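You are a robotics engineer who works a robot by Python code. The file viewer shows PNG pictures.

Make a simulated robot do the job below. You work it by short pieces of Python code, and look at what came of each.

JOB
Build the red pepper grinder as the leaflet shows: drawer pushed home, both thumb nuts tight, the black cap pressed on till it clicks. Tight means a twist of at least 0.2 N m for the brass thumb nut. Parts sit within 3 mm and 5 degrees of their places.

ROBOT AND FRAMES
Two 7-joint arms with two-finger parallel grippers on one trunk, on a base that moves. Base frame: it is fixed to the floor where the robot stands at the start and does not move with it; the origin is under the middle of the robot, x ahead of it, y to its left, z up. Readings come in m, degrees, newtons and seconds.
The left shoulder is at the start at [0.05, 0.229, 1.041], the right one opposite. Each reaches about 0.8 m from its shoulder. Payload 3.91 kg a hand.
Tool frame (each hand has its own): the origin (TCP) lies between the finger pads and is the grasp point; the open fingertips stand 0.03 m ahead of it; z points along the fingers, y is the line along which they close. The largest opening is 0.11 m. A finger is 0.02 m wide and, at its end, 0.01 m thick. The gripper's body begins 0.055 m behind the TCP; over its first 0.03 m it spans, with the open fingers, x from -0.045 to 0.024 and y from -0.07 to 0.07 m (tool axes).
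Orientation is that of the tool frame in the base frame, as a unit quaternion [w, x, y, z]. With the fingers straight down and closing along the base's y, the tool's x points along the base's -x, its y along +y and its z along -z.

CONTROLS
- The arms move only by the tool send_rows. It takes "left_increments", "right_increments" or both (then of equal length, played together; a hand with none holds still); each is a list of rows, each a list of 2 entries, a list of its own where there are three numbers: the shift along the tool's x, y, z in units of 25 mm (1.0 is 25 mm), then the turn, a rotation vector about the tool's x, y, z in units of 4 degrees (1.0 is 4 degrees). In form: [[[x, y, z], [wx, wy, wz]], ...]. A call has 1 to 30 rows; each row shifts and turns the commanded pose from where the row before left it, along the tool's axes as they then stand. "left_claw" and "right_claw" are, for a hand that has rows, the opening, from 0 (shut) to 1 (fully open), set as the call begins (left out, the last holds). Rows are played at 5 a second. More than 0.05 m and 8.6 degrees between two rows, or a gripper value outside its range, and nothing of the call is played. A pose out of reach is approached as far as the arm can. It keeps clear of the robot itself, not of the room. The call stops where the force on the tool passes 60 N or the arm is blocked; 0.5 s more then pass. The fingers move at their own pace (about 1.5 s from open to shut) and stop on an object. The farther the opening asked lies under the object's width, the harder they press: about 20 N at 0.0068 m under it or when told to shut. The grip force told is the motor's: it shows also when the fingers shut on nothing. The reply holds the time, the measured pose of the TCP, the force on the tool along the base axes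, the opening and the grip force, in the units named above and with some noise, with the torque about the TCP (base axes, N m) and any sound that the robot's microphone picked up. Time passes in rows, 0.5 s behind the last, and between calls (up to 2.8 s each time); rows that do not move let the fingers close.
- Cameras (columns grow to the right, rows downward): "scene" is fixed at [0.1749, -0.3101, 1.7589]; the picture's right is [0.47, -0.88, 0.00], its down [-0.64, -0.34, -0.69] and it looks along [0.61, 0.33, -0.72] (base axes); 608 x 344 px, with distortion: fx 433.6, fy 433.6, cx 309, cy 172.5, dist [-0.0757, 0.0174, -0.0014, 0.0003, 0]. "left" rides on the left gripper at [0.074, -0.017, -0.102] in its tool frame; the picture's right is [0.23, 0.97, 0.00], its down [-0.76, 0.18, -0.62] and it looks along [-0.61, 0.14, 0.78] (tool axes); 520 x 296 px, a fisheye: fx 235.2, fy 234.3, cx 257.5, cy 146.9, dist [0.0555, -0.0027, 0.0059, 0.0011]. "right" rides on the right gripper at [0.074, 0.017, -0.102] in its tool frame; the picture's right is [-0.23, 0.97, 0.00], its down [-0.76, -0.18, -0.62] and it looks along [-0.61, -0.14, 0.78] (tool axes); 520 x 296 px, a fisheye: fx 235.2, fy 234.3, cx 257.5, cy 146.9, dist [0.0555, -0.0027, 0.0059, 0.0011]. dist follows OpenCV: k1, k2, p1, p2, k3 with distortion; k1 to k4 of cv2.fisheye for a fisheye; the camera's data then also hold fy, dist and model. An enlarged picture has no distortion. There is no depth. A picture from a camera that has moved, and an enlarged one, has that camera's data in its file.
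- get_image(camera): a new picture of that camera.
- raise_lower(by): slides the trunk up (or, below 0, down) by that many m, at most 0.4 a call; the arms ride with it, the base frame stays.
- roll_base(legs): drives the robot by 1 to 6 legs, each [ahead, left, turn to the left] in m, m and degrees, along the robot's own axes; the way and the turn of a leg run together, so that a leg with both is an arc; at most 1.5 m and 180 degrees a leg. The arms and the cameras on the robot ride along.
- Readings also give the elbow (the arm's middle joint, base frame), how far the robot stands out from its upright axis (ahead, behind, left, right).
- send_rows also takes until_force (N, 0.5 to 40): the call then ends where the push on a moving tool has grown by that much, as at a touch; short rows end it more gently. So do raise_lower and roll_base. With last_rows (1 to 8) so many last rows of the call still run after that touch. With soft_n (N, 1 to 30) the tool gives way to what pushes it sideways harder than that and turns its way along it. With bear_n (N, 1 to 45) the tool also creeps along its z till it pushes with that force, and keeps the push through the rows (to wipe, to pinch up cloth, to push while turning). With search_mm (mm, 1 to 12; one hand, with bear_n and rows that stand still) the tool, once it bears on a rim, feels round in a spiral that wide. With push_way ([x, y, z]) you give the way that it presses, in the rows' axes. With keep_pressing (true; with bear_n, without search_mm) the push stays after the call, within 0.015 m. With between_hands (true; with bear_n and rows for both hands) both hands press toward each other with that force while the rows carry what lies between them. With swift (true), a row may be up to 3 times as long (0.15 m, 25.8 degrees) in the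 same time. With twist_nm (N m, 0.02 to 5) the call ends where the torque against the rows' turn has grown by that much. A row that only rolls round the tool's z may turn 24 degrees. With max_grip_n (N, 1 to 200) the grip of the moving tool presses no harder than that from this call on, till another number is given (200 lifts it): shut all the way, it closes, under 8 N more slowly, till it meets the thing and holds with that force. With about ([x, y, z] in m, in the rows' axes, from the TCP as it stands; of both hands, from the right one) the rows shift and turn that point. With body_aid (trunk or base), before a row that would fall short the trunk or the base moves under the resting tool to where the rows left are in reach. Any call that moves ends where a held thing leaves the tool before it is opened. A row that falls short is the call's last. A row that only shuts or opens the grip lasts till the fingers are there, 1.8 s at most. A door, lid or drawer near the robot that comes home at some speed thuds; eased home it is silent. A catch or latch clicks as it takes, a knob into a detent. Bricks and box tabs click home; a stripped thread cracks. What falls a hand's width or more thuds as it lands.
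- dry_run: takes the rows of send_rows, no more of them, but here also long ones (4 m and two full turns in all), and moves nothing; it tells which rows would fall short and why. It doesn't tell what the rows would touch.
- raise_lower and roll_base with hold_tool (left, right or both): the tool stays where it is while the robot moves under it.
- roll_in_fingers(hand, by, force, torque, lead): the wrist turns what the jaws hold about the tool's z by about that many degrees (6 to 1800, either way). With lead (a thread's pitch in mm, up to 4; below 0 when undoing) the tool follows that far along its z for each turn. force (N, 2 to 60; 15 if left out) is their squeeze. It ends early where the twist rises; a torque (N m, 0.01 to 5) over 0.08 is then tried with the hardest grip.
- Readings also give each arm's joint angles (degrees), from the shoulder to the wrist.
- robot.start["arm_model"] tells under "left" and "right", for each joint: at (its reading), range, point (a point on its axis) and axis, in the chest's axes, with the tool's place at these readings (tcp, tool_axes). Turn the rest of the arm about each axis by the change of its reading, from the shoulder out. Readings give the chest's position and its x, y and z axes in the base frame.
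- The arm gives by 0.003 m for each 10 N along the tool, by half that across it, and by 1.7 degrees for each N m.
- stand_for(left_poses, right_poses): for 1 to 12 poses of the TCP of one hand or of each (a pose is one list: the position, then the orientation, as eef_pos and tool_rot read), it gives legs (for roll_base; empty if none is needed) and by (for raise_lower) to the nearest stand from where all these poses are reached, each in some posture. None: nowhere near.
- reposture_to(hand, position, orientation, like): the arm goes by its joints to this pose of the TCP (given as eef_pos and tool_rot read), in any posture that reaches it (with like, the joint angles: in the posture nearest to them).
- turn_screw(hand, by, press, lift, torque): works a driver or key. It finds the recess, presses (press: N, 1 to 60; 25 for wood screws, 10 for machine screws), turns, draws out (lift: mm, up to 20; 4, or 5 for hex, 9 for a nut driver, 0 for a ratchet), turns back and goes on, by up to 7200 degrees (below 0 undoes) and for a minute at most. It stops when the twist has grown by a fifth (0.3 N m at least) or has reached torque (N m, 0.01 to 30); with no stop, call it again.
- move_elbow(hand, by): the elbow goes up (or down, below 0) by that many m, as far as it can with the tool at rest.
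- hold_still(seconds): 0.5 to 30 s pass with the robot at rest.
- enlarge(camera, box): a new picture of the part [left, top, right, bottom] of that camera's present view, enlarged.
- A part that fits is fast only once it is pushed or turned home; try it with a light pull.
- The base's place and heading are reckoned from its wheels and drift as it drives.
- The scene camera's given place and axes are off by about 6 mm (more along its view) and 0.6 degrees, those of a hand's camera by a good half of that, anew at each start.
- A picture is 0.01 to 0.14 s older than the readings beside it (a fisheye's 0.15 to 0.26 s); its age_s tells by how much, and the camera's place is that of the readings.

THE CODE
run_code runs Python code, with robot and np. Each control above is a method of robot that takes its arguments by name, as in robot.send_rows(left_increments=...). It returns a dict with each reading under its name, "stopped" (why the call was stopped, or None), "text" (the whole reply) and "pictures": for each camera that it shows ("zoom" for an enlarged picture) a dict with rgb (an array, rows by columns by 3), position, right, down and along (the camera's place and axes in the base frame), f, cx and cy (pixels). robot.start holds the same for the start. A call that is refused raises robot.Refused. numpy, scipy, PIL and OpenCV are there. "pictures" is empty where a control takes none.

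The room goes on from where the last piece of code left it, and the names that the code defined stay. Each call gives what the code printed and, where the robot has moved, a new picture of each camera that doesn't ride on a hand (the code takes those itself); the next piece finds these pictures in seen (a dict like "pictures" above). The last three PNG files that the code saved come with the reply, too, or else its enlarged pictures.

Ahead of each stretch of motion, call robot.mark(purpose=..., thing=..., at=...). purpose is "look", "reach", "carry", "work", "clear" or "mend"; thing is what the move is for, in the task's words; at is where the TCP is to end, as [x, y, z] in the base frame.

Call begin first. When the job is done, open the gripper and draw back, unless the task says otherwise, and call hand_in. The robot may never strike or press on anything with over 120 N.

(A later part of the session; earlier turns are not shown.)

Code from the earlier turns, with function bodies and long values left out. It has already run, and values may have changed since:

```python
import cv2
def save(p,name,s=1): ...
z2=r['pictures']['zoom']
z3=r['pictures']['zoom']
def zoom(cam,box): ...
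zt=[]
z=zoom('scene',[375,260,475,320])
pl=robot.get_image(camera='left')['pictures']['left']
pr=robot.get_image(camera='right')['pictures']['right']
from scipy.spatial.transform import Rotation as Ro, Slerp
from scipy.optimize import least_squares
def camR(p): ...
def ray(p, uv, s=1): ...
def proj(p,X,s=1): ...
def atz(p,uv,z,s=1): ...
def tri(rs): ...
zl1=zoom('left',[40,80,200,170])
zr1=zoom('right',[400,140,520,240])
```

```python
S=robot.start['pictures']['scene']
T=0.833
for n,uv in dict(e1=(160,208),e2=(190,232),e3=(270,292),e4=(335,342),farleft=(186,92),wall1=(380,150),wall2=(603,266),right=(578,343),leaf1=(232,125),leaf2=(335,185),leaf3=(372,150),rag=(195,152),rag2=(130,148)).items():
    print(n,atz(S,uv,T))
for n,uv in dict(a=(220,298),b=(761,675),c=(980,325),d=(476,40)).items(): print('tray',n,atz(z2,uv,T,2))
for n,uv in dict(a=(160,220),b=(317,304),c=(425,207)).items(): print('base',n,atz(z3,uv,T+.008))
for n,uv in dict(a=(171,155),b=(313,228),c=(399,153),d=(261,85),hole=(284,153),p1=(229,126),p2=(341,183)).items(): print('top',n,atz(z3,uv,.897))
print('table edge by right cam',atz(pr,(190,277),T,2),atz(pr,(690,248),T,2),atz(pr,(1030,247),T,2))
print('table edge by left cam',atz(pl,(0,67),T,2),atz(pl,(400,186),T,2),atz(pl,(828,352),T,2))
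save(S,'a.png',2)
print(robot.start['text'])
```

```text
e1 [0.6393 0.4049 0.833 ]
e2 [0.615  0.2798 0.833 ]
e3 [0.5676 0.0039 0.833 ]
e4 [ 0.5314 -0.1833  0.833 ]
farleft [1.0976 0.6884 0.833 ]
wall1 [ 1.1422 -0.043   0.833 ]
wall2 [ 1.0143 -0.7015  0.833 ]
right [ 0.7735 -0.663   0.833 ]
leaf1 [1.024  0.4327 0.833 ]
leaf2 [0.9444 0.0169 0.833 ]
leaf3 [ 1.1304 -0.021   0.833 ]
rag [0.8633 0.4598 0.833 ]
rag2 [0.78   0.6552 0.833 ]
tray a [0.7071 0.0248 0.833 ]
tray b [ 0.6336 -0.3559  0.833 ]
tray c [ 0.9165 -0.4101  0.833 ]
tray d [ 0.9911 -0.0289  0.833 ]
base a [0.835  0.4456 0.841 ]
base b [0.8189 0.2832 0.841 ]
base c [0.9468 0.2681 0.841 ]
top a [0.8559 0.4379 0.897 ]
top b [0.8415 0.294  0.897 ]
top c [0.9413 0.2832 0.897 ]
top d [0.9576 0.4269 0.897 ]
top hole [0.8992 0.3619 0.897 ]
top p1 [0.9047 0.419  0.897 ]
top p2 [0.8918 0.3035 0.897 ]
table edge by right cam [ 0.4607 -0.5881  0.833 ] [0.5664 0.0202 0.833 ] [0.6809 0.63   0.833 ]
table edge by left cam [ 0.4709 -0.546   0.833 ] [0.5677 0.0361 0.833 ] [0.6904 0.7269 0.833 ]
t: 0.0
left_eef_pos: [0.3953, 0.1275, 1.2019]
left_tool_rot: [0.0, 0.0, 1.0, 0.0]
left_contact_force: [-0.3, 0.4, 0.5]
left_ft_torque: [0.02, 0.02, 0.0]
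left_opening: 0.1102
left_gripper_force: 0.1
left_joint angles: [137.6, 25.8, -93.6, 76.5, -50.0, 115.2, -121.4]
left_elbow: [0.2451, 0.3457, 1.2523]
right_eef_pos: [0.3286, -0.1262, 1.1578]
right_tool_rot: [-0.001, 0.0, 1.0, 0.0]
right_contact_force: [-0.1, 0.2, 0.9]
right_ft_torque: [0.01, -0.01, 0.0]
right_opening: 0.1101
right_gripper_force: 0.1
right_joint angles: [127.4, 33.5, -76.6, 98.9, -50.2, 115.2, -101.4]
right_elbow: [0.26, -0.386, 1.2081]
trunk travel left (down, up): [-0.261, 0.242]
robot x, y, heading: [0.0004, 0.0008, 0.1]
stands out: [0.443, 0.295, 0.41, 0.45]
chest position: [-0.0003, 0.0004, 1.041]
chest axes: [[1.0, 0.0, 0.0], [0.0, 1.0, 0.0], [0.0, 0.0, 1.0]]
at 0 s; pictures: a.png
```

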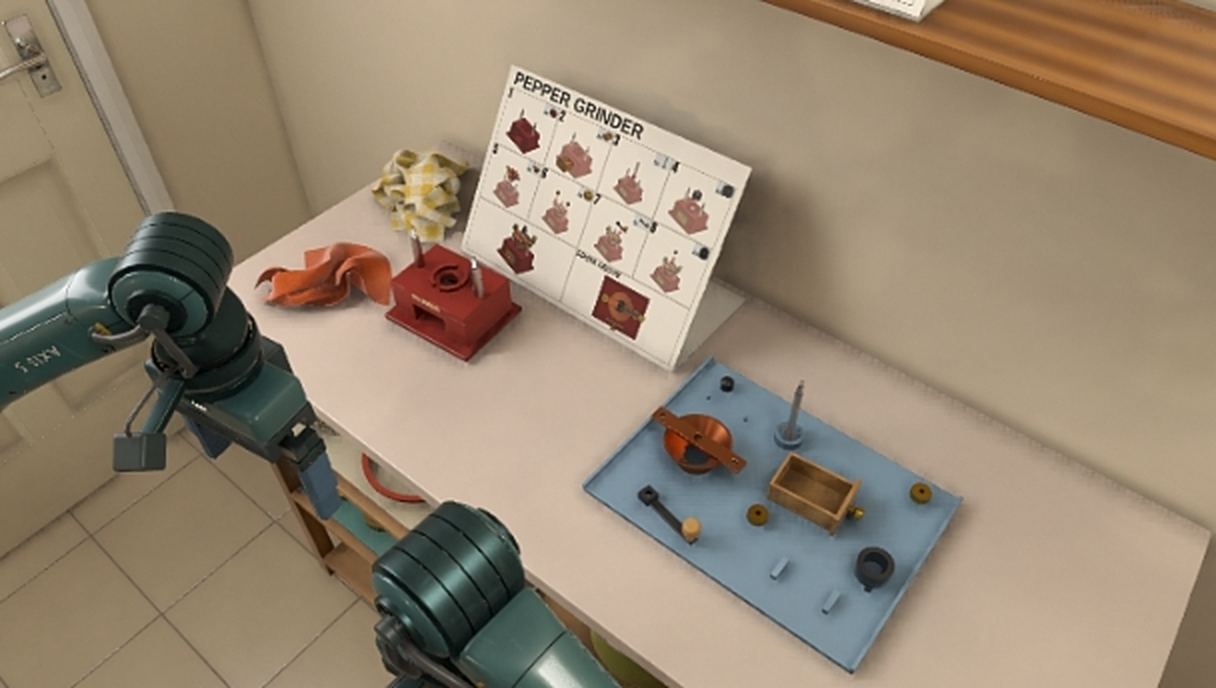

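```python
TH=np.radians(-10.5); N=np.array([np.cos(TH),np.sin(TH),0]); A=np.array([-np.sin(TH),np.cos(TH),0])
def na(p): return np.array([p@N,p@A,p[2]])
TR=0.840
P={}
P['cap']=atz(zt[0],(591,101),TR+.018,2)
P['shaft']=atz(zt[0],(919,387),TR+.015,2)
P['hopper']=atz(zt[0],(438,409),TR+.045,2)
P['nutA']=atz(zt[1],(138,469),TR+.013,2)
P['nutB']=atz(zt[1],(1072,352),TR+.013,2)
P['ring']=atz(zt[3],(748,247),TR+.026,2)
P['crank']=atz(zt[2],(254,185),TR+.012,2)
P['drawer']=atz(zt[1],(647,395),TR+.04,2)
P['body']=np.array([.899,.362,.897])
for k,v in P.items(): print(k,v,na(v))
for uv in [(100,228),(20,285),(0,300)]: print('floor',na(atz(S,uv,0)))
for uv in [(400,7),(600,77)]:
    for z in (1.3,1.4,1.5): print('shelf',na(atz(S,uv,z)))
for uv in [(257,33),(375,84)]:
    for z in (1.05,1.1,1.15): print('leaflet top',na(atz(S,uv,z)))
print(na(np.array([1.024,.4327,.833])),na(np.array([.9444,.0169,.833])))
def Rt(yaw,tilt=0):
    # fingers down, yaw about base z (deg); tilt>0 points the fingers ahead
    return Ro.from_euler('z',yaw,degrees=True)*Ro.from_euler('y',180-tilt,degrees=True)
def q(R): x=R.as_quat(); return [float(x[3]),float(x[0]),float(x[1]),float(x[2])]
def Rq(w): return Ro.from_quat([w[1],w[2],w[3],w[0]])
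def pose(p,R): return [float(a) for a in p]+q(R)
for k in ['cap','nutB','body']:
    r=robot.stand_for(right_poses=[pose(P[k]+[0,0,.02],Rt(-10))]); print(k,r['text'])
r=robot.stand_for(right_poses=[pose(P[k]+[0,0,.02],Rt(-10)) for k in P]); print(r)
```

```text
cap [ 0.9459 -0.0694  0.858 ] [0.9428 0.1041 0.858 ]
shaft [ 0.8995 -0.1782  0.855 ] [ 0.9169 -0.0113  0.855 ]
hopper [ 0.8147 -0.0831  0.885 ] [0.8162 0.0667 0.885 ]
nutA [ 0.7668 -0.1878  0.853 ] [ 0.7881 -0.0449  0.853 ]
nutB [ 0.8924 -0.3587  0.853 ] [ 0.9428 -0.1901  0.853 ]
ring [ 0.7583 -0.3368  0.866 ] [ 0.807 -0.193  0.866]
crank [ 0.7309 -0.0554  0.852 ] [0.7287 0.0787 0.852 ]
drawer [ 0.8174 -0.2802  0.88  ] [ 0.8548 -0.1265  0.88  ]
body [0.899 0.362 0.897] [0.818  0.5198 0.897 ]
floor [0.5697 1.3592 0.    ]
floor [0.1383 1.3685 0.    ]
floor [0.0394 1.3672 0.    ]
shelf [1.1216 0.1679 1.3   ]
shelf [0.9269 0.0718 1.4   ]
shelf [ 0.7323 -0.0243  1.5   ]
shelf [ 1.1197 -0.2805  1.3   ]
shelf [ 0.9255 -0.2789  1.4   ]
shelf [ 0.7313 -0.2772  1.5   ]
leaflet top [1.1447 0.6789 1.05  ]
leaflet top [1.0801 0.6118 1.1   ]
leaflet top [1.0155 0.5446 1.15  ]
leaflet top [1.1413 0.2186 1.05  ]
leaflet top [1.0769 0.1839 1.1   ]
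leaflet top [1.0125 0.1493 1.15  ]
[0.928  0.6121 0.833 ] [0.9255 0.1887 0.833 ]
cap legs: [[0.3, 0.225, 0.0], [0.0, 0.0, 30.0]]
by: 0.0
nutB legs: [[0.225, -0.15, 0.0], [0.0, 0.0, 60.0]]
by: 0.0
body legs: [[0.3, 0.375, 0.0], [0.0, 0.0, 30.0]]
by: 0.0
{'stopped': None, 'text': 'legs: [[0.225, 0.075, 0.0], [0.0, 0.0, 60.0]]\nby: 0.0', 'legs': [[0.225, 0.075, 0.0], [0.0, 0.0, 60.0]], 'by': 0.0, 'pictures': {}}
at 0 s; pictures: scene
```

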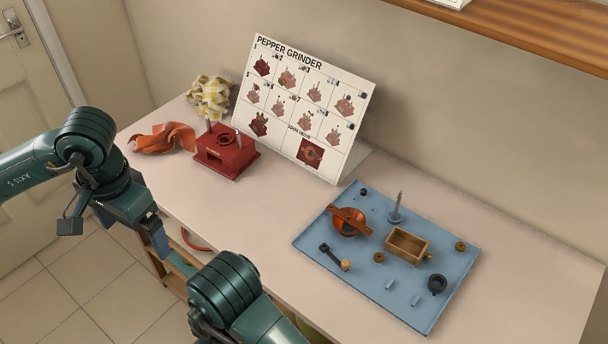

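```python
for i in range(4):
    r=robot.get_image(camera='right'); p=r['pictures']['right']; print(p['position'],p['along'],p['right'],r.get('right_eef_pos'))
print(r['text'], r.keys())
zb=[]
for i,b in enumerate([[185,108,265,150],[185,140,265,185]]):
    z=zoom('scene',b); zb.append(z); save(z,f'{"abc"[i]}.png',2); print(z['f'])
z=zoom('scene',[345,82,375,104]); save(z,'c.png',2)
```

```text
[ 0.2544 -0.109   1.2596] [ 0.6077 -0.1395 -0.7817] [0.2283 0.9736 0.0038] None
[ 0.2544 -0.109   1.2596] [ 0.6077 -0.1395 -0.7817] [0.2283 0.9736 0.0038] None
[ 0.2544 -0.109   1.2596] [ 0.6077 -0.1395 -0.7817] [0.2283 0.9736 0.0038] None
[ 0.2544 -0.109   1.2596] [ 0.6077 -0.1395 -0.7817] [0.2283 0.9736 0.0038] None
taken dict_keys(['stopped', 'text', 'taken', 'pictures'])
3258.2
3265.1
at 0 s; pictures: a.png, b.png, c.png
```

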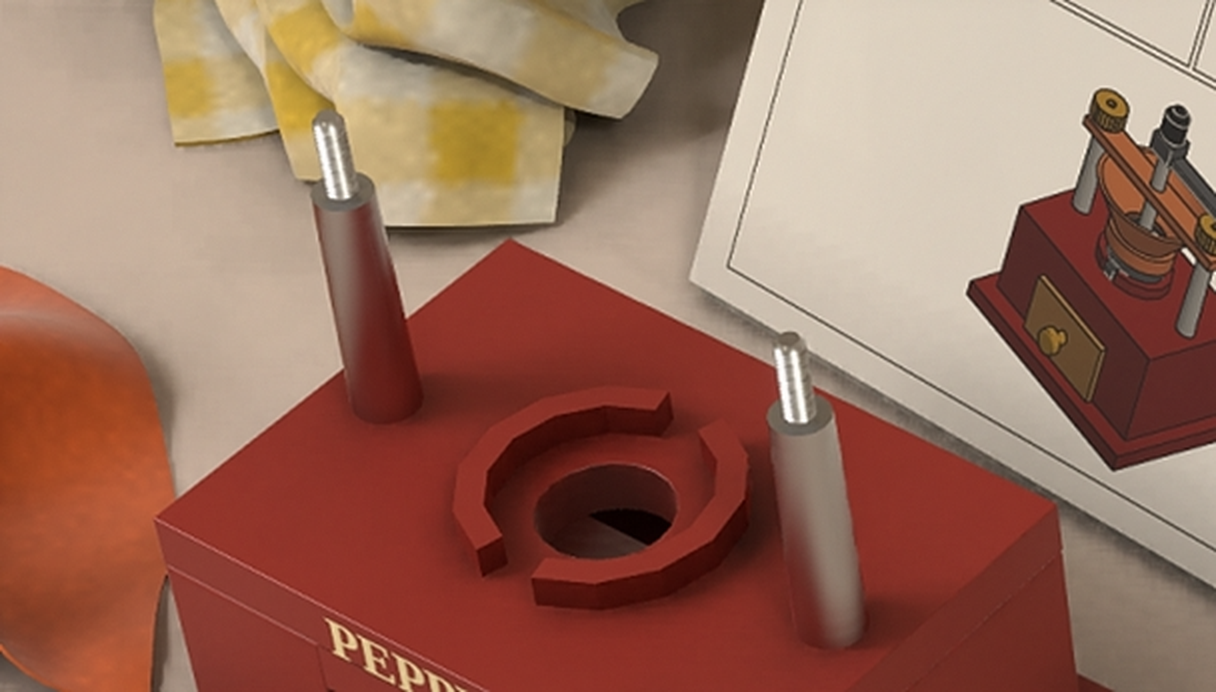

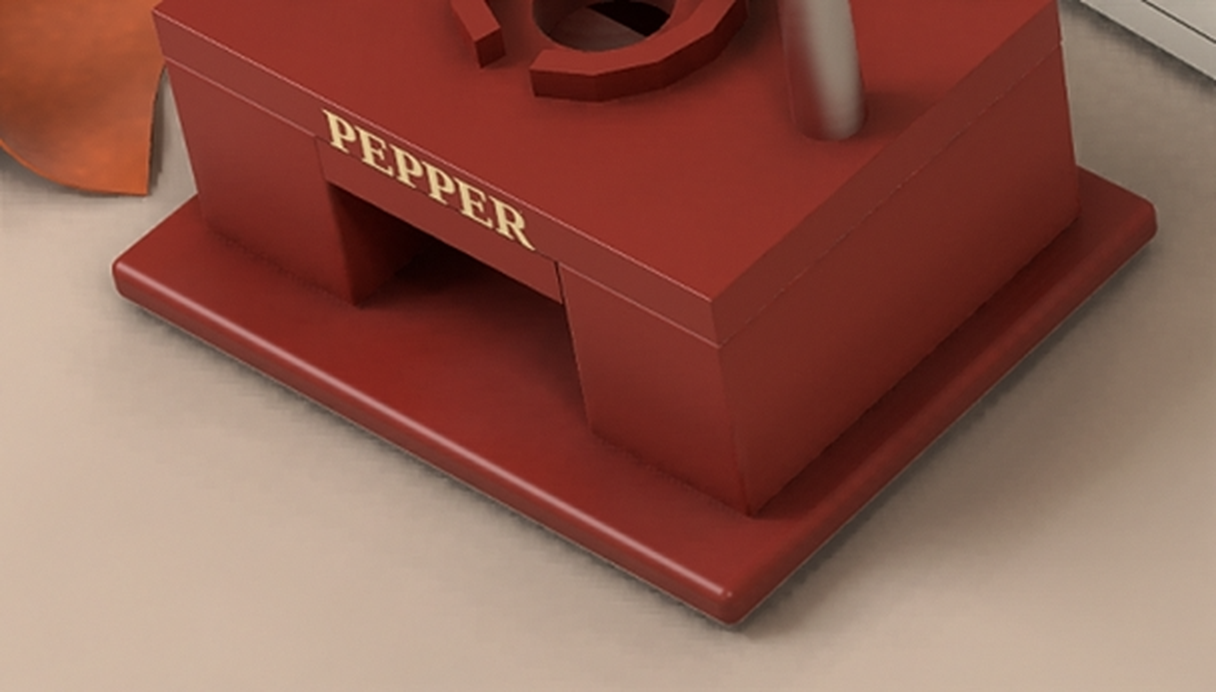

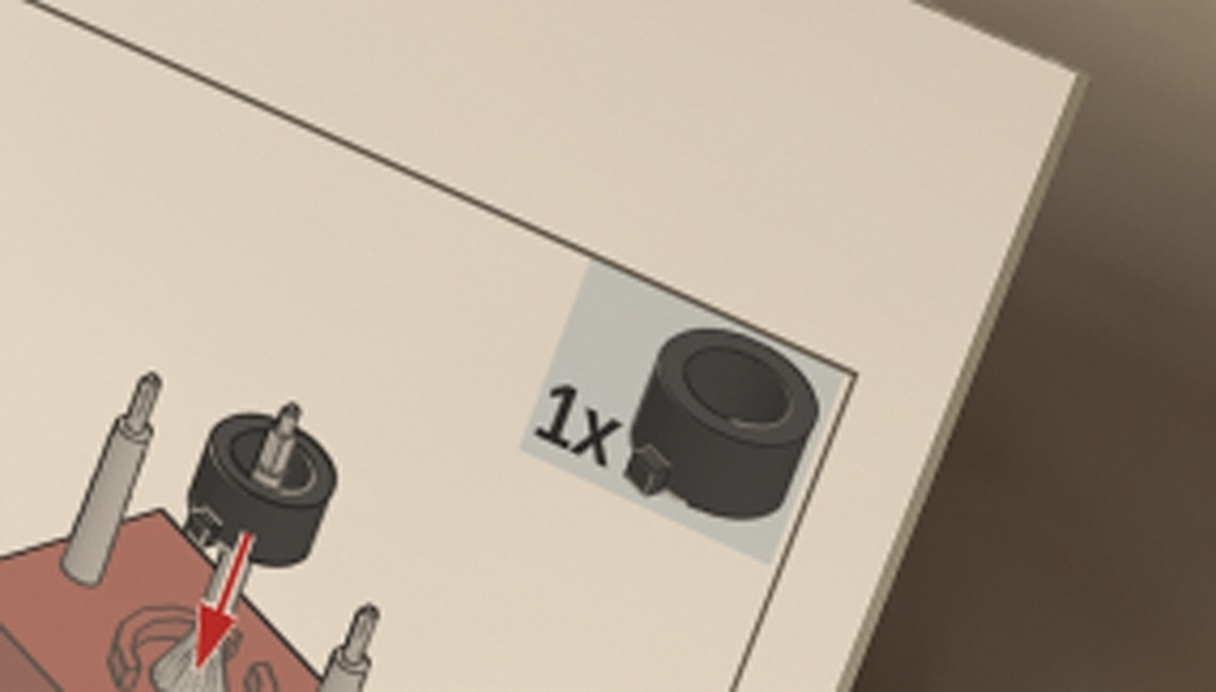

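```python
def Rz(d): return Ro.from_euler('z',d,degrees=True)
def fit(model,obs,par,free):
    # obs: (picture, scale, name, uv); model(par)->dict of world points
    def res(x):
        p=dict(par); p.update(zip(free,x)); M=model(p)
        return np.concatenate([proj(pic,M[n],s)[0]-np.array(uv) for pic,s,n,uv in obs])
    x0=np.array([par[k] for k in free],float)
    sol=least_squares(res,x0,x_scale=[1 if ('yaw' in k or k.startswith('ang')) else 1e-3 for k in free])
    p=dict(par); p.update(zip(free,map(float,sol.x)))
    print({k:round(v,4) for k,v in p.items()},'rms px',np.sqrt(np.mean(sol.fun**2)).round(2)); return p,sol.fun.reshape(-1,2)
def place(L,p): 
    R=Rz(p['yaw']); o=np.array([p['x'],p['y'],p['z']]); return {k:o+R.apply(v) for k,v in L.items()}
def body_local(p):
    d,w,h,ow,oh=p['d'],p['w'],p['h'],p['ow'],p['oh']
    L=dict(FL=(-d,w,0),FR=(-d,-w,0),BL=(d,w,0),BR=(d,-w,0),FLb=(-d,w,-h),FRb=(-d,-w,-h),BRb=(d,-w,-h),
      OTL=(-d,ow,-h+oh),OTR=(-d,-ow,-h+oh),OBL=(-d,ow,-h),OBR=(-d,-ow,-h),
      SL=(0,p['py'],p['sh']),SR=(0,-p['py'],p['sh']),TL=(0,p['py'],p['st']),TR=(0,-p['py'],p['st']),C=(0,0,0))
    for a,sx in (('f',-1),('b',1)):
        for b,sy in (('l',1),('r',-1)):
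            L['g'+a+b+'o']=(sx*p['gox'],sy*p['goy'],p['ch']); L['g'+a+b+'i']=(sx*p['gix'],sy*p['giy'],p['ch']); L['g'+a+b+'b']=(sx*p['gox'],sy*p['goy'],0)
    return L
def body_model(p): return place(body_local(p),p)
ob=[(zb[0],2,n,uv) for n,uv in dict(FL=(155,520),BL=(510,238),BR=(1056,503),SL=(343,192),TL=(328,117),SR=(800,415),TR=(790,338),C=(606,511),gflo=(476,550),gfli=(502,538),gfro=(531,580),gfri=(544,558),gblo=(668,391),gbli=(657,408),gbro=(723,419),gbri=(699,429),gflb=(483,577),gfrb=(536,604)).items()]
ob+=[(zb[1],2,n,uv) for n,uv in dict(FL=(151,12),FR=(710,301),FRb=(748,516),FLb=(205,224),OTL=(327,180),OTR=(565,306),OBL=(354,306),OBR=(591,431),BRb=(1079,216)).items()]
B0=dict(x=.9,y=.36,z=.897,yaw=-6,d=.05,w=.072,h=.056,ow=.03,oh=.035,py=.058,sh=.05,st=.07,gox=.028,goy=.007,gix=.022,giy=.005,ch=.006)
Bs,e=fit(body_model,ob,B0,[k for k in B0 if k!='z']); print(e.T)
# drawer: origin at bottom centre of the back face of the front plate, X toward its rear
def drawer_local(p):
    l,w,h,pw,ph,pt=[p[k] for k in ('l','w','h','pw','ph','pt')]
    return dict(RL=(l,w,h),RR=(l,-w,h),RLb=(l,w,0),RRb=(l,-w,0),PLi=(0,pw,ph),PRi=(0,-pw,ph),PLo=(-pt,pw,ph),PRo=(-pt,-pw,ph),PLib=(0,pw,0),PLob=(-pt,pw,0),PRob=(-pt,-pw,0),SLt=(0,w,h),SRt=(0,-w,h),K=(-p['kl'],0,p['kz']))
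def drawer_model(p): return place(drawer_local(p),p)
od=[(zt[1],2,n,uv) for n,uv in dict(RL=(202,302),RR=(323,123),RLb=(184,386),PLi=(571,505),PRi=(702,276),PLo=(595,517),PRo=(726,287),PLib=(540,597),PLob=(564,609),K=(730,486)).items()]
D0=dict(x=.82,y=-.28,z=.840,yaw=85,l=.085,w=.028,h=.033,pw=.033,ph=.037,pt=.006,kl=.03,kz=.018)
Ds,e=fit(drawer_model,od,D0,[k for k in D0 if k!='z']); print(e.T)
```

```text
{'x': 0.8991, 'y': 0.3613, 'z': 0.897, 'yaw': -6.0097, 'd': 0.0514, 'w': 0.0721, 'h': 0.0588, 'ow': 0.0314, 'oh': 0.0347, 'py': 0.0582, 'sh': 0.0537, 'st': 0.0723, 'gox': 0.028, 'goy': 0.0071, 'gix': 0.0227, 'giy': 0.0055, 'ch': 0.0073} rms px 1.34
[[-0.6478  0.4797  0.7998 -1.1347 -2.6599 -0.8851 -2.9263  0.0711 -0.062  -0.8988 -0.0996 -0.9349  0.7321  0.2444  0.1571 -0.1244 -1.2468  0.5121
   1.101  -0.4745  0.7844  2.612  -0.9161  0.3271  1.902   0.0313  3.8592]
 [-2.064   1.6628  0.9302  0.4696 -0.0351 -0.0798  1.0789 -0.0746 -0.5228 -0.5484 -2.503   0.7616  0.8487  1.6174 -0.5009  1.0797  0.1067  1.1305
  -1.4915 -0.2673  0.0664  2.0785  0.0326  0.1181 -0.4601  0.5342 -3.9642]]
{'x': 0.8208, 'y': -0.2779, 'z': 0.84, 'yaw': 84.2782, 'l': 0.0883, 'w': 0.0294, 'h': 0.0323, 'pw': 0.0348, 'ph': 0.0366, 'pt': 0.0055, 'kl': 0.0246, 'kz': 0.0198} rms px 0.5
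[[ 0.8142 -1.16    0.4041 -0.1918  0.603  -0.0223  0.1247 -0.0393 -0.5428  0.    ]
 [ 0.7912 -0.8817 -0.1043 -0.4452 -0.0437  0.0948  0.5715 -0.2041  0.2041 -0.    ]]
at 0 s; pictures: none, as the robot has not moved
```

```python
def onaxis(p,uv,xy,s=1):
    o,d=ray(p,uv,s); t=((np.array(xy[:2])-o[:2])@d[:2])/(d[:2]@d[:2]); X=o+t*d; return X[2],np.cross(d[:2]/np.linalg.norm(d[:2]),X[:2]-np.array(xy[:2]))
zc=[]
for i,b in enumerate([[375,186,420,228],[415,268,460,300],[312,78,345,106]]):
    z=zoom('scene',b); zc.append(z); save(z,f'{"abc"[i]}.png',2); print(z['f'])
for n,uv in dict(tip=(985,114),sqtop=(979,143),sqbot=(971,178),cone=(932,348),holder=(919,387),holderbot=(912,420)).items(): print(n,onaxis(zt[0],uv,P['shaft'],2))
h=[atz(zt[0],uv,.885,2) for uv in [(250,288),(438,409),(633,538)]]; print(h,np.linalg.norm(h[0]-h[2]),np.degrees(np.arctan2(*(h[0]-h[2])[[1,0]])))
c=[atz(zt[2],uv,.852,2) for uv in [(194,184),(257,138),(313,191),(252,236)]]; print(c,[np.linalg.norm(c[i]-c[i-1]) for i in range(4)])
a=atz(zt[2],(265,252),.844,2); b=atz(zt[2],(496,478),.844,2); print(a,b,np.degrees(np.arctan2(*(b-a)[[1,0]])))
```

```text
3538.8
4496.4
5302.8
tip (np.float64(0.9583730885189553), array(-0.0005))
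sqtop (np.float64(0.9481231948971952), array(-0.0007))
sqbot (np.float64(0.9354997438441816), array(-0.0008))
cone (np.float64(0.8709774757689778), array(-0.0009))
holder (np.float64(0.8550000000000002), array(0.))
holderbot (np.float64(0.8416022206431657), array(-0.0002))
[array([ 0.8269, -0.0269,  0.885 ]), array([ 0.8147, -0.0831,  0.885 ]), array([ 0.8017, -0.1391,  0.885 ])] 0.11497381277638007 77.33173236126021
[array([ 0.7249, -0.0437,  0.852 ]), array([ 0.7422, -0.0505,  0.852 ]), array([ 0.7356, -0.0676,  0.852 ]), array([ 0.7189, -0.061 ,  0.852 ])] [np.float64(0.018309353861687798), np.float64(0.018604372238613998), np.float64(0.018344118260943412), np.float64(0.017939094927117673)]
[ 0.7213 -0.0632  0.844 ] [ 0.6942 -0.1314  0.844 ] -111.69202288808232
at 0 s; pictures: a.png, b.png, c.png
```

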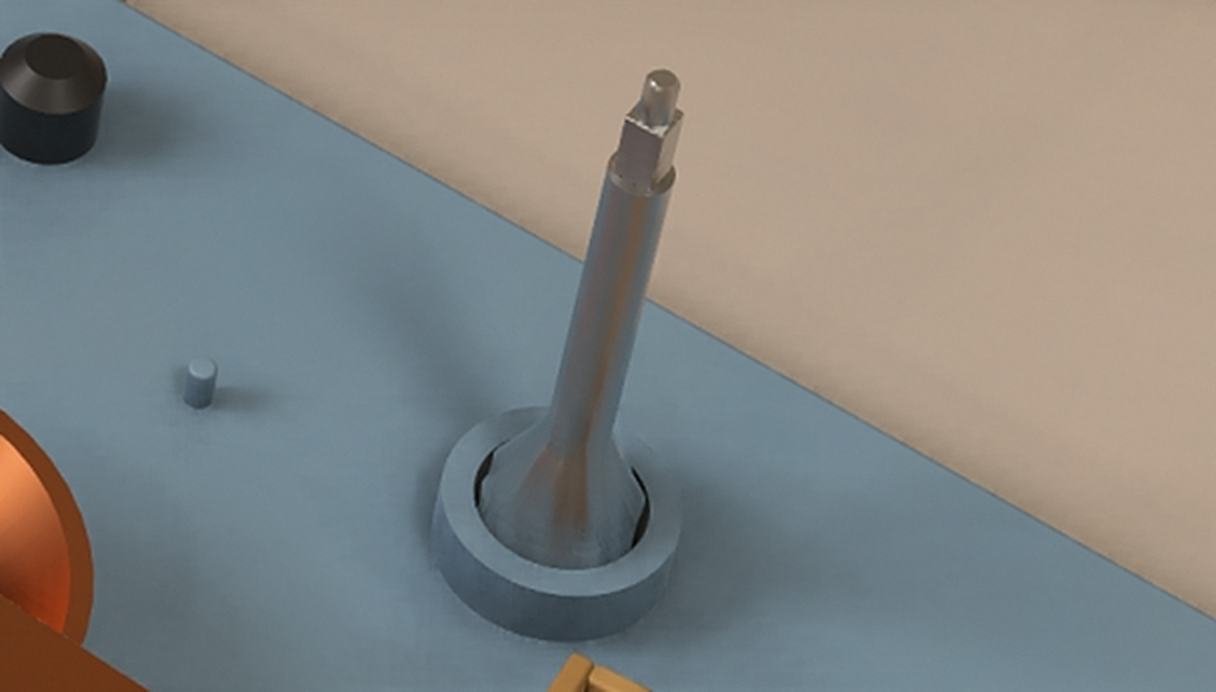

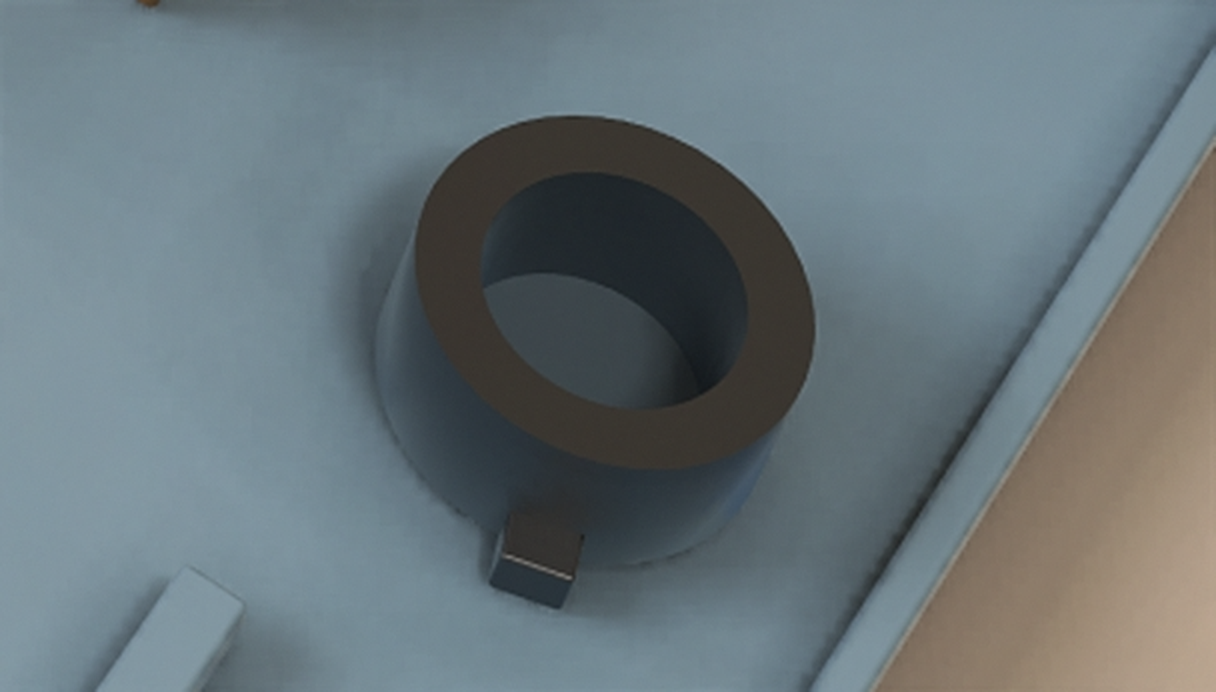

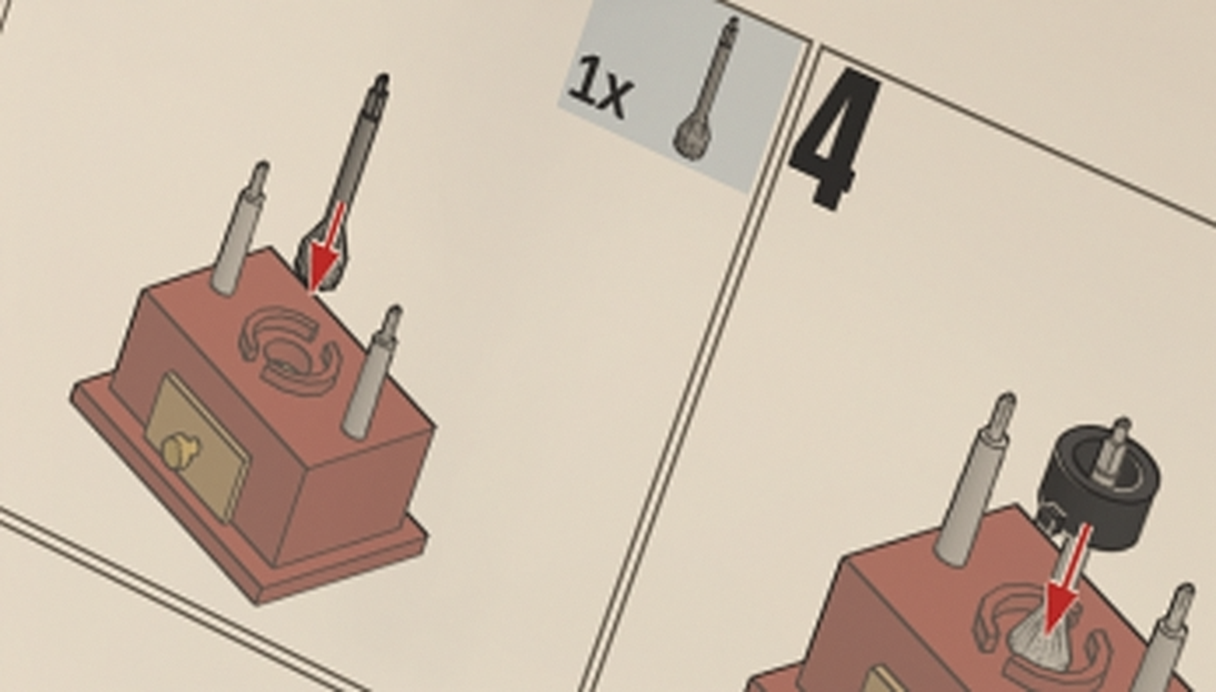

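```python
AM=robot.start['arm_model']
def fk(side,qd):
    m=AM[side]; R=np.eye(3); t=np.zeros(3); pts=[]
    for i in range(7):
        p=np.array(m['point'][i]); a=np.array(m['axis'][i]); a=a/np.linalg.norm(a)
        pts.append(R@p+t)
        Ri=Ro.from_rotvec(a*np.radians(qd[i]-m['at'][i])).as_matrix()
        t=t+R@(p-Ri@p); R=R@Ri
    return R@np.array(m['tcp'])+t, R@np.array(m['tool_axes']).T, pts
def ik(side,p,R,stand,q0=None,wq=0.0005):
    x,y,h,z=stand; Rc=Rz(h); pc=Rc.inv().apply(np.array(p)-[x,y,z]); Rl=(Rc.inv()*R).as_matrix()
    rg=np.array(AM[side]['range']); q0=np.clip(AM[side]['at'] if q0 is None else q0,rg[:,0]+.5,rg[:,1]-.5)
    def res(qd):
        a,b,_=fk(side,qd); return np.r_[(a-pc)*100,Ro.from_matrix(b@Rl.T).as_rotvec()*20,(qd-q0)*wq]
    s=least_squares(res,q0,bounds=(rg[:,0],rg[:,1])); el=Rc.apply(fk(side,s.x)[2][3])+[x,y,z]
    return s.x,np.linalg.norm(s.fun[:6]),el
plan=[('drawer',P['drawer']+[0,0,0],Rt(84,0)),('drawer20',P['drawer'],Rt(84,20)),('pre',[.74,.378,.875],Rt(-6,20)),('in',[.84,.367,.875],Rt(-6,20)),('shaft',[.9,-.178,.95],Rt(-6)),('shaftup',[.9,.361,1.08],Rt(-6)),
('ring',P['ring']+[-.015,0,.012],Rt(-5,40)),('ringup',[.885,.361,1.06],Rt(-6,40)),('ringin',[.885,.361,.94],Rt(-6,40)),('hop',[.815,-.083,.9],Rt(-12)),('hopup',[.9,.361,1.08],Rt(-6)),('hopup90',[.9,.361,1.08],Rt(84)),('nutB',P['nutB']+[0,0,.02],Rt(0)),('studL',[.905,.419,1.03],Rt(0))]
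for hd,n_,a_ in [(40,.25,.234),(50,.25,.2)]:
    b=N*n_+A*a_; st=(b[0],b[1],hd,1.14); print(st); q0=None
    for n,p,R in plan:
        q0,e,el=ik('right',p,R,st,q0); print('  ',n,q0.round(0),round(e,2),el.round(2))
```

```text
(np.float64(0.28845683985615117), np.float64(0.18452276699692852), 40, 1.14)
   drawer [ -22.  126.  -76.   85. -164.  -39. -138.] 0.0 [ 0.69 -0.12  1.29]
   drawer20 [ -10.  116.  -85.   71. -156.  -61. -147.] 0.0 [ 0.68 -0.16  1.26]
   pre [ -66.  147.   48.  114. -101.   59.  -54.] 4.91 [0.77 0.08 1.24]
   in [-66. 147.  43.  99. -96.  54. -69.] 3.4 [0.77 0.08 1.24]
   shaft [ -66.   70.   76.   84.  -99.   98. -159.] 0.0 [ 0.61 -0.24  1.1 ]
   shaftup [ -66.  147.   70.   63.  -70.   92. -107.] 0.64 [0.76 0.08 1.24]
   ring [ -66.   18.   76.  111. -122.   53. -172.] 4.35 [ 0.34 -0.21  1.02]
   ringup [ -66.  145.   69.   94. -110.   90.  -77.] 0.0 [0.77 0.08 1.24]
   ringin [ -66.  147.   48.   99. -114.   70.  -63.] 2.06 [0.77 0.08 1.24]
   hop [ -66.   61.   67.  114. -101.   93. -131.] 0.0 [ 0.56 -0.25  1.08]
   hopup [ -66.  147.   70.   63.  -70.   92. -107.] 0.64 [0.76 0.08 1.24]
   hopup90 [ -66.  142.   74.   79.  -79.   90. -172.] 6.24 [0.77 0.06 1.24]
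   nutB [ -66.   65.   67.   67. -109.   81. -172.] 6.51 [ 0.58 -0.25  1.09]
   studL [ -66.  147.   62.   70.  -67.   75. -109.] 4.6 [0.76 0.08 1.24]
(np.float64(0.28226083198941815), np.float64(0.15109210013975405), 50, 1.14)
   drawer [  -5.  124.  -95.   89. -164.  -37. -140.] 0.0 [ 0.7  -0.12  1.3 ]
   drawer20 [  11.  118. -110.   75. -155.  -60. -150.] 0.0 [ 0.69 -0.16  1.26]
   pre [-66. 147.  44. 110. -98.  63. -49.] 1.87 [0.77 0.13 1.24]
   in [-66. 147.  37.  94. -91.  57. -67.] 0.09 [0.77 0.13 1.23]
   shaft [  23.  127.  -74.   88.  -45.   55. -172.] 0.0 [ 0.65 -0.17  1.3 ]
   shaftup [ -49.  147.   35.   65.  -47.   82. -112.] 0.0 [0.75 0.1  1.3 ]
   ring [  49.  144. -133.  104. -106.  -22. -143.] 0.0 [ 0.51 -0.23  1.29]
   ringup [ 116.   44. -114.   97. -111.   93.  -75.] 0.0 [0.78 0.08 1.24]
   ringin [ 104.   43. -119.   97. -120.   84.  -65.] 0.0 [0.79 0.09 1.19]
   hop [  98.  129. -103.  117.  -98.   87. -129.] 0.0 [ 0.57 -0.26  1.11]
   hopup [ 107.   44.  -94.   65.  -82.  102. -102.] 0.0 [0.79 0.09 1.21]
   hopup90 [ 101.   48.  -84.   79.  -90.  103. -172.] 5.13 [0.8  0.07 1.18]
   nutB [  83.  124. -106.   71.  -90.   67. -172.] 5.77 [ 0.59 -0.25  1.15]
   studL [ 102.   33.  -99.   52.  -80.   94. -112.] 0.0 [0.78 0.15 1.19]
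at 0 s; pictures: none, as the robot has not moved
```

```python
def atn(p,uv,n,s=1):
    o,d=ray(p,uv,s); return o+d*(n-o@N)/(d@N)
z=zoom('scene',[370,0,608,120]); save(z,'a.png',2); zsh=z
for uv in [(545,1),(606,18)]: print('shelf back',na(atn(S,uv,1.13)))
def Rc(d,tilt=0):
    # camera (tool x) toward compass direction d; tilt>0 leans the fingers toward d
    return Rt(d-180,-tilt)
for n_,a_ in [(1.0,0.1),(1.03,0.1),(1.05,0.1),(1.0,0.2),(1.03,0.0),(1.0,-0.1),(.97,-.1),(.97,0.05)]:
    p=N*n_+A*a_+[0,0,.88]; r=robot.stand_for(right_poses=[pose(p,Rc(0))]); L=r.get('legs')
    print(n_,a_,L,r.get('by'), None if not L else round(L[0][0]*N[0]+L[0][1]*N[1],3))
plan=[('via',[.75,-.1,1.05],Rc(120,10)),('drawer',P['drawer']+[0,-.015,0],Rc(84,30)),('pre',[.74,.378,.885],Rc(-6,30)),('in',[.835,.367,.88],Rc(-6,30)),('shaft',[.9,-.178,.94],Rc(30)),('shaftup',[.9,.361,1.08],Rc(30)),
('ring',P['ring']+[-.015,0,.012],Rc(-5,40)),('ringup',[.885,.361,1.06],Rc(-6,40)),('ringin',[.885,.361,.94],Rc(-6,40)),('hop',[.815,-.083,.9],Rc(78)),('hopup',[.9,.361,1.09],Rc(84)),('nutB',P['nutB']+[0,0,.02],Rc(60)),('studL',[.905,.419,1.05],Rc(84)),('crank',P['crank']+[0,0,.02],Rc(68))]
for hd,n_,a_ in [(45,.245,.22)]:
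    b=N*n_+A*a_; st=(b[0],b[1],hd,1.16); print(st); q0=None
    for n,p,R in plan:
        q0,e,el=ik('right',p,R,st,q0,wq=.003); print('  ',n,q0.round(0),round(e,2),el.round(2))
```

```text
shelf back [ 1.13   -0.131   1.4024]
shelf back [ 1.13   -0.2421  1.4051]
1.0 0.1 [[0.3, 0.225, 0.0], [0.0, 0.0, 60.0]] 0.0 0.254
1.03 0.1 [[0.3, 0.225, 0.0], [0.0, 0.0, 60.0]] 0.0 0.254
1.05 0.1 None None None
1.0 0.2 [[0.3, 0.225, 0.0], [0.0, 0.0, 60.0]] 0.0 0.254
1.03 0.0 [[0.225, -0.075, 0.0], [0.0, 0.0, 60.0]] 0.0 0.235
1.0 -0.1 [[0.225, -0.15, 0.0], [0.0, 0.0, 60.0]] 0.0 0.249
0.97 -0.1 [[0.225, -0.15, 0.0], [0.0, 0.0, 60.0]] 0.0 0.249
0.97 0.05 [[0.225, -0.075, 0.0], [0.0, 0.0, 60.0]] 0.0 0.235
(np.float64(0.2809892679614413), np.float64(0.17166837591849388), 45, 1.16)
   via [108. 130. -80. 119. -78. 115. -83.] 0.0 [ 0.53 -0.26  1.11]
   drawer [ 122.  130. -103.   56.  -85.   99. -108.] 0.0 [ 0.55 -0.24  1.06]
   pre [  63.   33.  -78.  107. -139.  108.  116.] 0.01 [0.76 0.11 1.04]
   in [  65.   40.  -77.   96. -138.   96.  104.] 0.0 [0.77 0.08 1.06]
   shaft [ 86. 114. -94.  85. -88.  83. -15.] 0.01 [ 0.61 -0.24  1.17]
   shaftup [103.  39. -91.  64. -84. 100.  40.] 0.0 [0.78 0.09 1.21]
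   ring [  57.  141. -129.  101. -117.  -14.   43.] 0.01 [ 0.48 -0.24  1.28]
   ringup [ 111.   41. -111.   96. -114.   91.  105.] 0.01 [0.78 0.08 1.24]
   ringin [  99.   39. -116.   95. -123.   83.  114.] 0.0 [0.78 0.09 1.19]
   hop [  94.  121. -105.  114.  -97.   80.  -40.] 0.01 [ 0.57 -0.25  1.15]
   hopup [106.  39. -95.  63. -81. 100. -14.] 0.0 [0.78 0.09 1.23]
   nutB [ 106.  109. -119.   40.  -83.   77.  -84.] 0.0 [ 0.63 -0.22  1.13]
   studL [ 106.   26. -110.   48.  -71.   90.  -19.] 0.0 [0.76 0.16 1.23]
   crank [  87.  128. -111.  131. -104.   71.  -18.] 0.01 [ 0.53 -0.26  1.16]
at 0 s; pictures: scene, a.png
```

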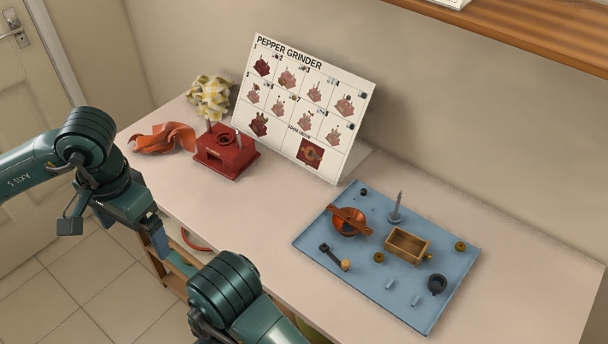

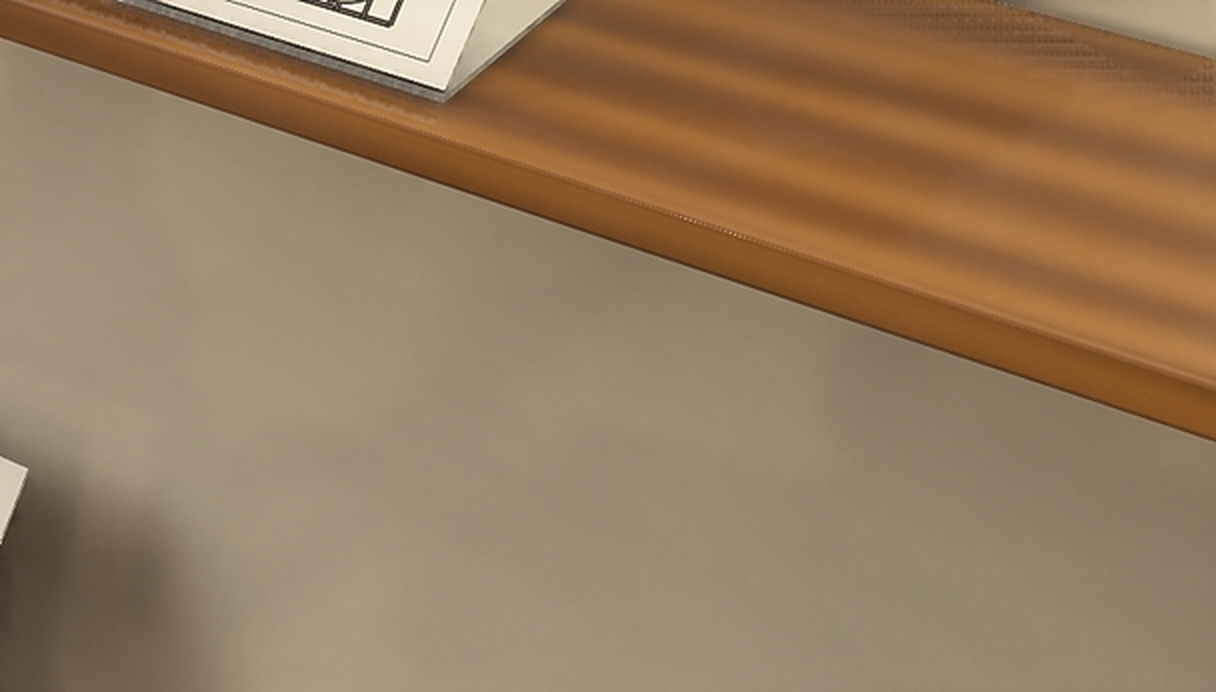

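```python
def brief(r,side='right'):
    print('t',r.get('t'),'stop',r['stopped'],'pos',r[side+'_eef_pos'],'F',r[side+'_contact_force'],'T',r[side+'_ft_torque'],'open',r[side+'_opening'],'grip',r[side+'_gripper_force'],'q',r[side+'_joint angles'],'elb',r[side+'_elbow'])
    known={'stopped','text','t','pictures','trunk travel left (down, up)','robot x, y, heading','stands out','chest position','chest axes'}
    ex={k:v for k,v in r.items() if k not in known and k not in robot.start}
    if ex: print('   ',ex)
robot.mark(purpose='reach',thing='drawer',at=[0.82,-0.295,0.875])
r=robot.roll_base(legs=[[0.334*.72,0.0527*.72,45*.72]]); print(r['robot x, y, heading'],r['stopped'])
x,y,h=r['robot x, y, heading']
if r['stopped'] is None:
    th=45-h; d=Rz(-h-th/2).apply([0.279-x,0.175-y,0])
    r=robot.roll_base(legs=[[float(d[0]),float(d[1]),th]]); print(r['robot x, y, heading'],r['stopped'])
    r=robot.raise_lower(by=0.10)
print(r['text']); last=r
```

```text
[0.2031, 0.0955, 32.0] None
[0.2765, 0.1767, 44.4] None
t: 5.5
left_eef_pos: [0.4726, 0.5484, 1.3008]
left_tool_rot: [0.0, -0.378, 0.926, 0.0]
left_contact_force: [0.4, -0.1, 0.2]
left_ft_torque: [-0.01, 0.02, 0.01]
left_opening: 0.1102
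left_gripper_force: 0.1
left_joint angles: [137.5, 25.9, -93.6, 76.7, -50.1, 115.1, -121.4]
left_elbow: [0.2147, 0.5966, 1.3535]
right_eef_pos: [0.6032, 0.3179, 1.2565]
right_tool_rot: [0.0, -0.377, 0.926, 0.001]
right_contact_force: [0.0, 0.0, 0.2]
right_ft_torque: [0.02, 0.01, 0.03]
right_opening: 0.1101
right_gripper_force: 0.0
right_joint angles: [127.4, 33.6, -76.7, 98.9, -50.2, 115.1, -101.5]
right_elbow: [0.7372, 0.087, 1.3082]
trunk travel left (down, up): [-0.361, 0.142]
robot x, y, heading: [0.2768, 0.1771, 44.4]
stands out: [0.444, 0.295, 0.411, 0.45]
chest position: [0.279, 0.1785, 1.1407]
chest axes: [[0.7141, 0.7001, -0.0002], [-0.7001, 0.7141, 0.0], [0.0002, 0.0001, 1.0]]
at 5 s; pictures: scene
```

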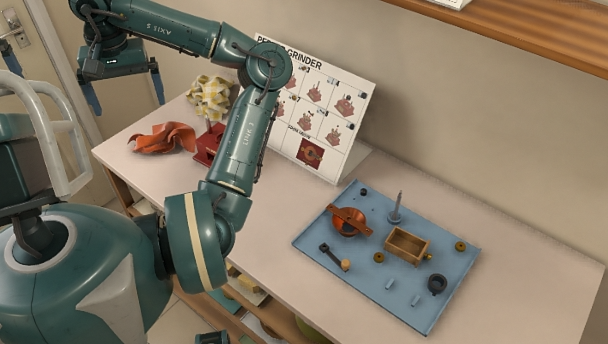

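```python
from scipy.interpolate import CubicSpline, PchipInterpolator
LOG=[]
def cur(r=None,side='right'):
    r=r or last; return np.array(r[side+'_eef_pos'],float),Rq(r[side+'_tool_rot'])
def to_rows(p0,R0,ps,Rs):
    rows=[]
    for p,R in zip(ps,Rs):
        rows.append([[float(v) for v in R0.inv().apply(p-p0)/0.025],[float(v) for v in (R0.inv()*R).as_rotvec(degrees=True)/4]]); p0,R0=p,R
    return rows
def path(p0,R0,wps,v=0.04,w=7.5,blend=0.04,nmin=1):
    # polyline through the waypoints with rounded corners and eased ends
    ps=[np.array(p0,float)]+[np.array(a,float) for a,_ in wps]; Rs=[R0]+[b for _,b in wps]
    c=[max(np.linalg.norm(ps[i+1]-ps[i])/v,np.degrees((Rs[i].inv()*Rs[i+1]).magnitude())/w,1e-4) for i in range(len(wps))]
    s=np.r_[0,np.cumsum(c)]; L=s[-1]; sl=Slerp(s,Ro.concatenate(Rs)); ps=np.array(ps)
    n=max(nmin,int(np.ceil(L+(2 if L>2 else 1 if L>.3 else 0))))
    n=min(n,max(30,int(np.ceil(L+1)))) 
    wt=np.minimum(1,np.minimum(np.arange(1,n+1),np.arange(n,0,-1))/(3 if n-L>=2 else 2)); u=np.cumsum(wt)/wt.sum()*L; u[-1]=L
    lin=lambda t: np.array([np.interp(t,s,ps[:,k]) for k in range(3)]).T
    out=[]
    for t in u:
        b=min(blend/v,t,L-t); out.append(lin(np.linspace(t-b,t+b,9)).mean(0))
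    return to_rows(ps[0],R0,out,[sl(min(t,L)) for t in u])
def dry(wps,side='right',**k):
    rows=path(*cur(side=side),wps,**k); print(len(rows),'rows'); print(robot.dry_run(**{side+'_increments':rows[:30]})['text'])
def snap(side='right'): return robot.get_image(camera=side)['pictures'][side]
pl2=snap('left'); pr2=snap(); save(pl2,'a.png',2); save(pr2,'b.png',2)
for p,r in ((pr,robot.start),(pr2,last)):
    t,R=cur(r); print(R.inv().apply(p['position']-t),(R.inv().as_matrix()@camR(p)).T.round(4).tolist())
dry([([.76,.02,1.14],Rc(150,12)),([.815,-.30,.99],Rc(84,30))])
```

```text
[ 0.0744  0.0172 -0.1017] [[-0.2283, 0.9736, -0.0043], [-0.7594, -0.1807, -0.6251], [-0.6093, -0.1395, 0.7805]]
[ 0.0744  0.0184 -0.1021] [[-0.2266, 0.974, -0.0001], [-0.7617, -0.1774, -0.6232], [-0.6069, -0.1412, 0.7822]]
22 rows
right hand would fall short: row 8, 9, 10, 11, 12, 13, 14, 15, 16, 17, 18, 19 (row 8: joint 1, 6 at its end (1 is at the shoulder); short by 0.003 m and 1.0 degrees; another posture of the arm reaches the last pose; with body_aid the robot looks for a place from which the rows are in reach)
at 5 s; pictures: scene, a.png, b.png
```

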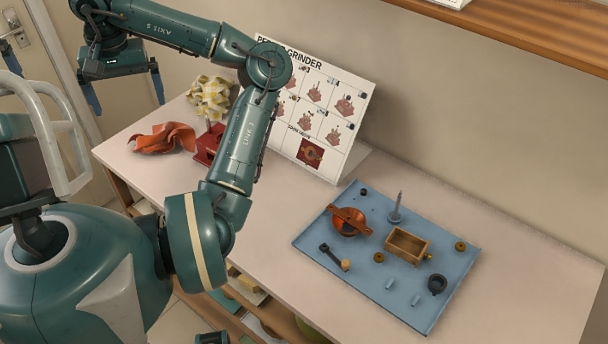

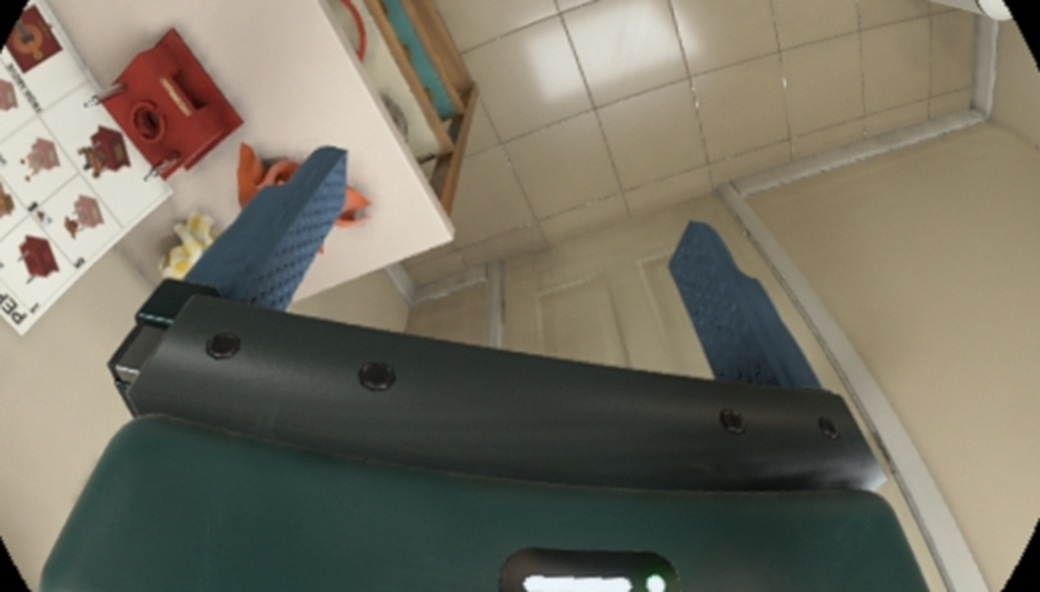

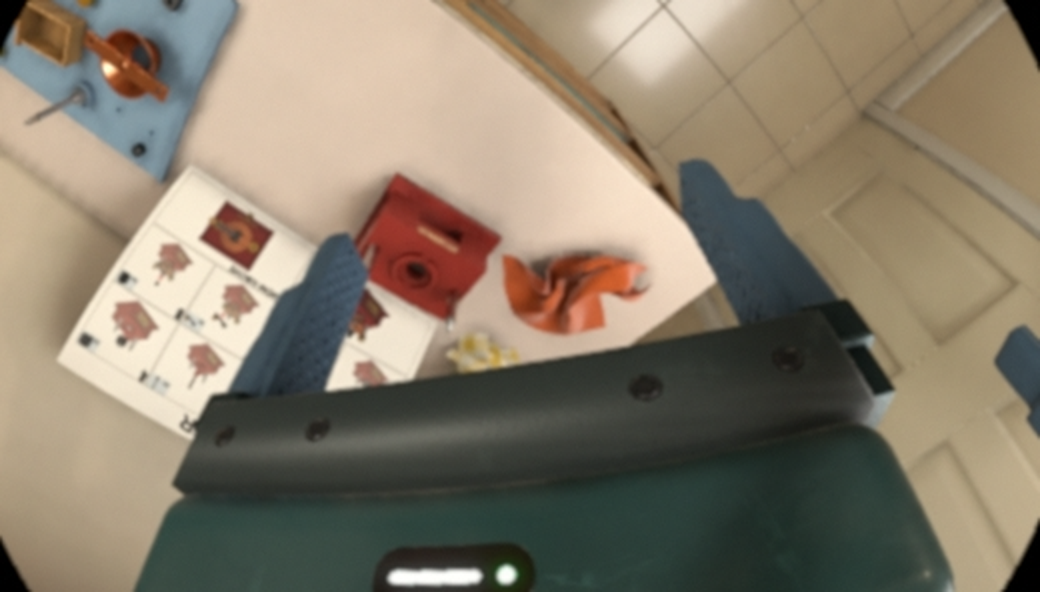

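```python
zLb=zoom('left',[40,10,125,95]); save(zLb,'a.png',2)
zRb=zoom('right',[170,83,255,168]); save(zRb,'b.png',2)
zRt=zoom('right',[5,0,105,90]); save(zRt,'c.png',2)
for via in [([.84,.08,1.09],Rc(160,0)),([.82,.05,1.06],Rc(150,5))]:
    dry([via,([.815,-.30,.99],Rc(84,30))])
dry([([.82,.12,1.10],Rc(170,0)),([.83,-.15,1.04],Rc(115,8)),([.815,-.30,.99],Rc(84,30))])
```

```text
23 rows
right hand would fall short: row 11, 12, 13, 14, 15, 16, 17, 18, 19 (row 11: joint 1, 6 at its end (1 is at the shoulder); short by 0.011 m and 2.0 degrees; another posture of the arm reaches the last pose; with body_aid the robot looks for a place from which the rows are in reach)
22 rows
every row is in reach
23 rows
every row is in reach
at 5 s; pictures: scene, a.png, b.png, c.png
```

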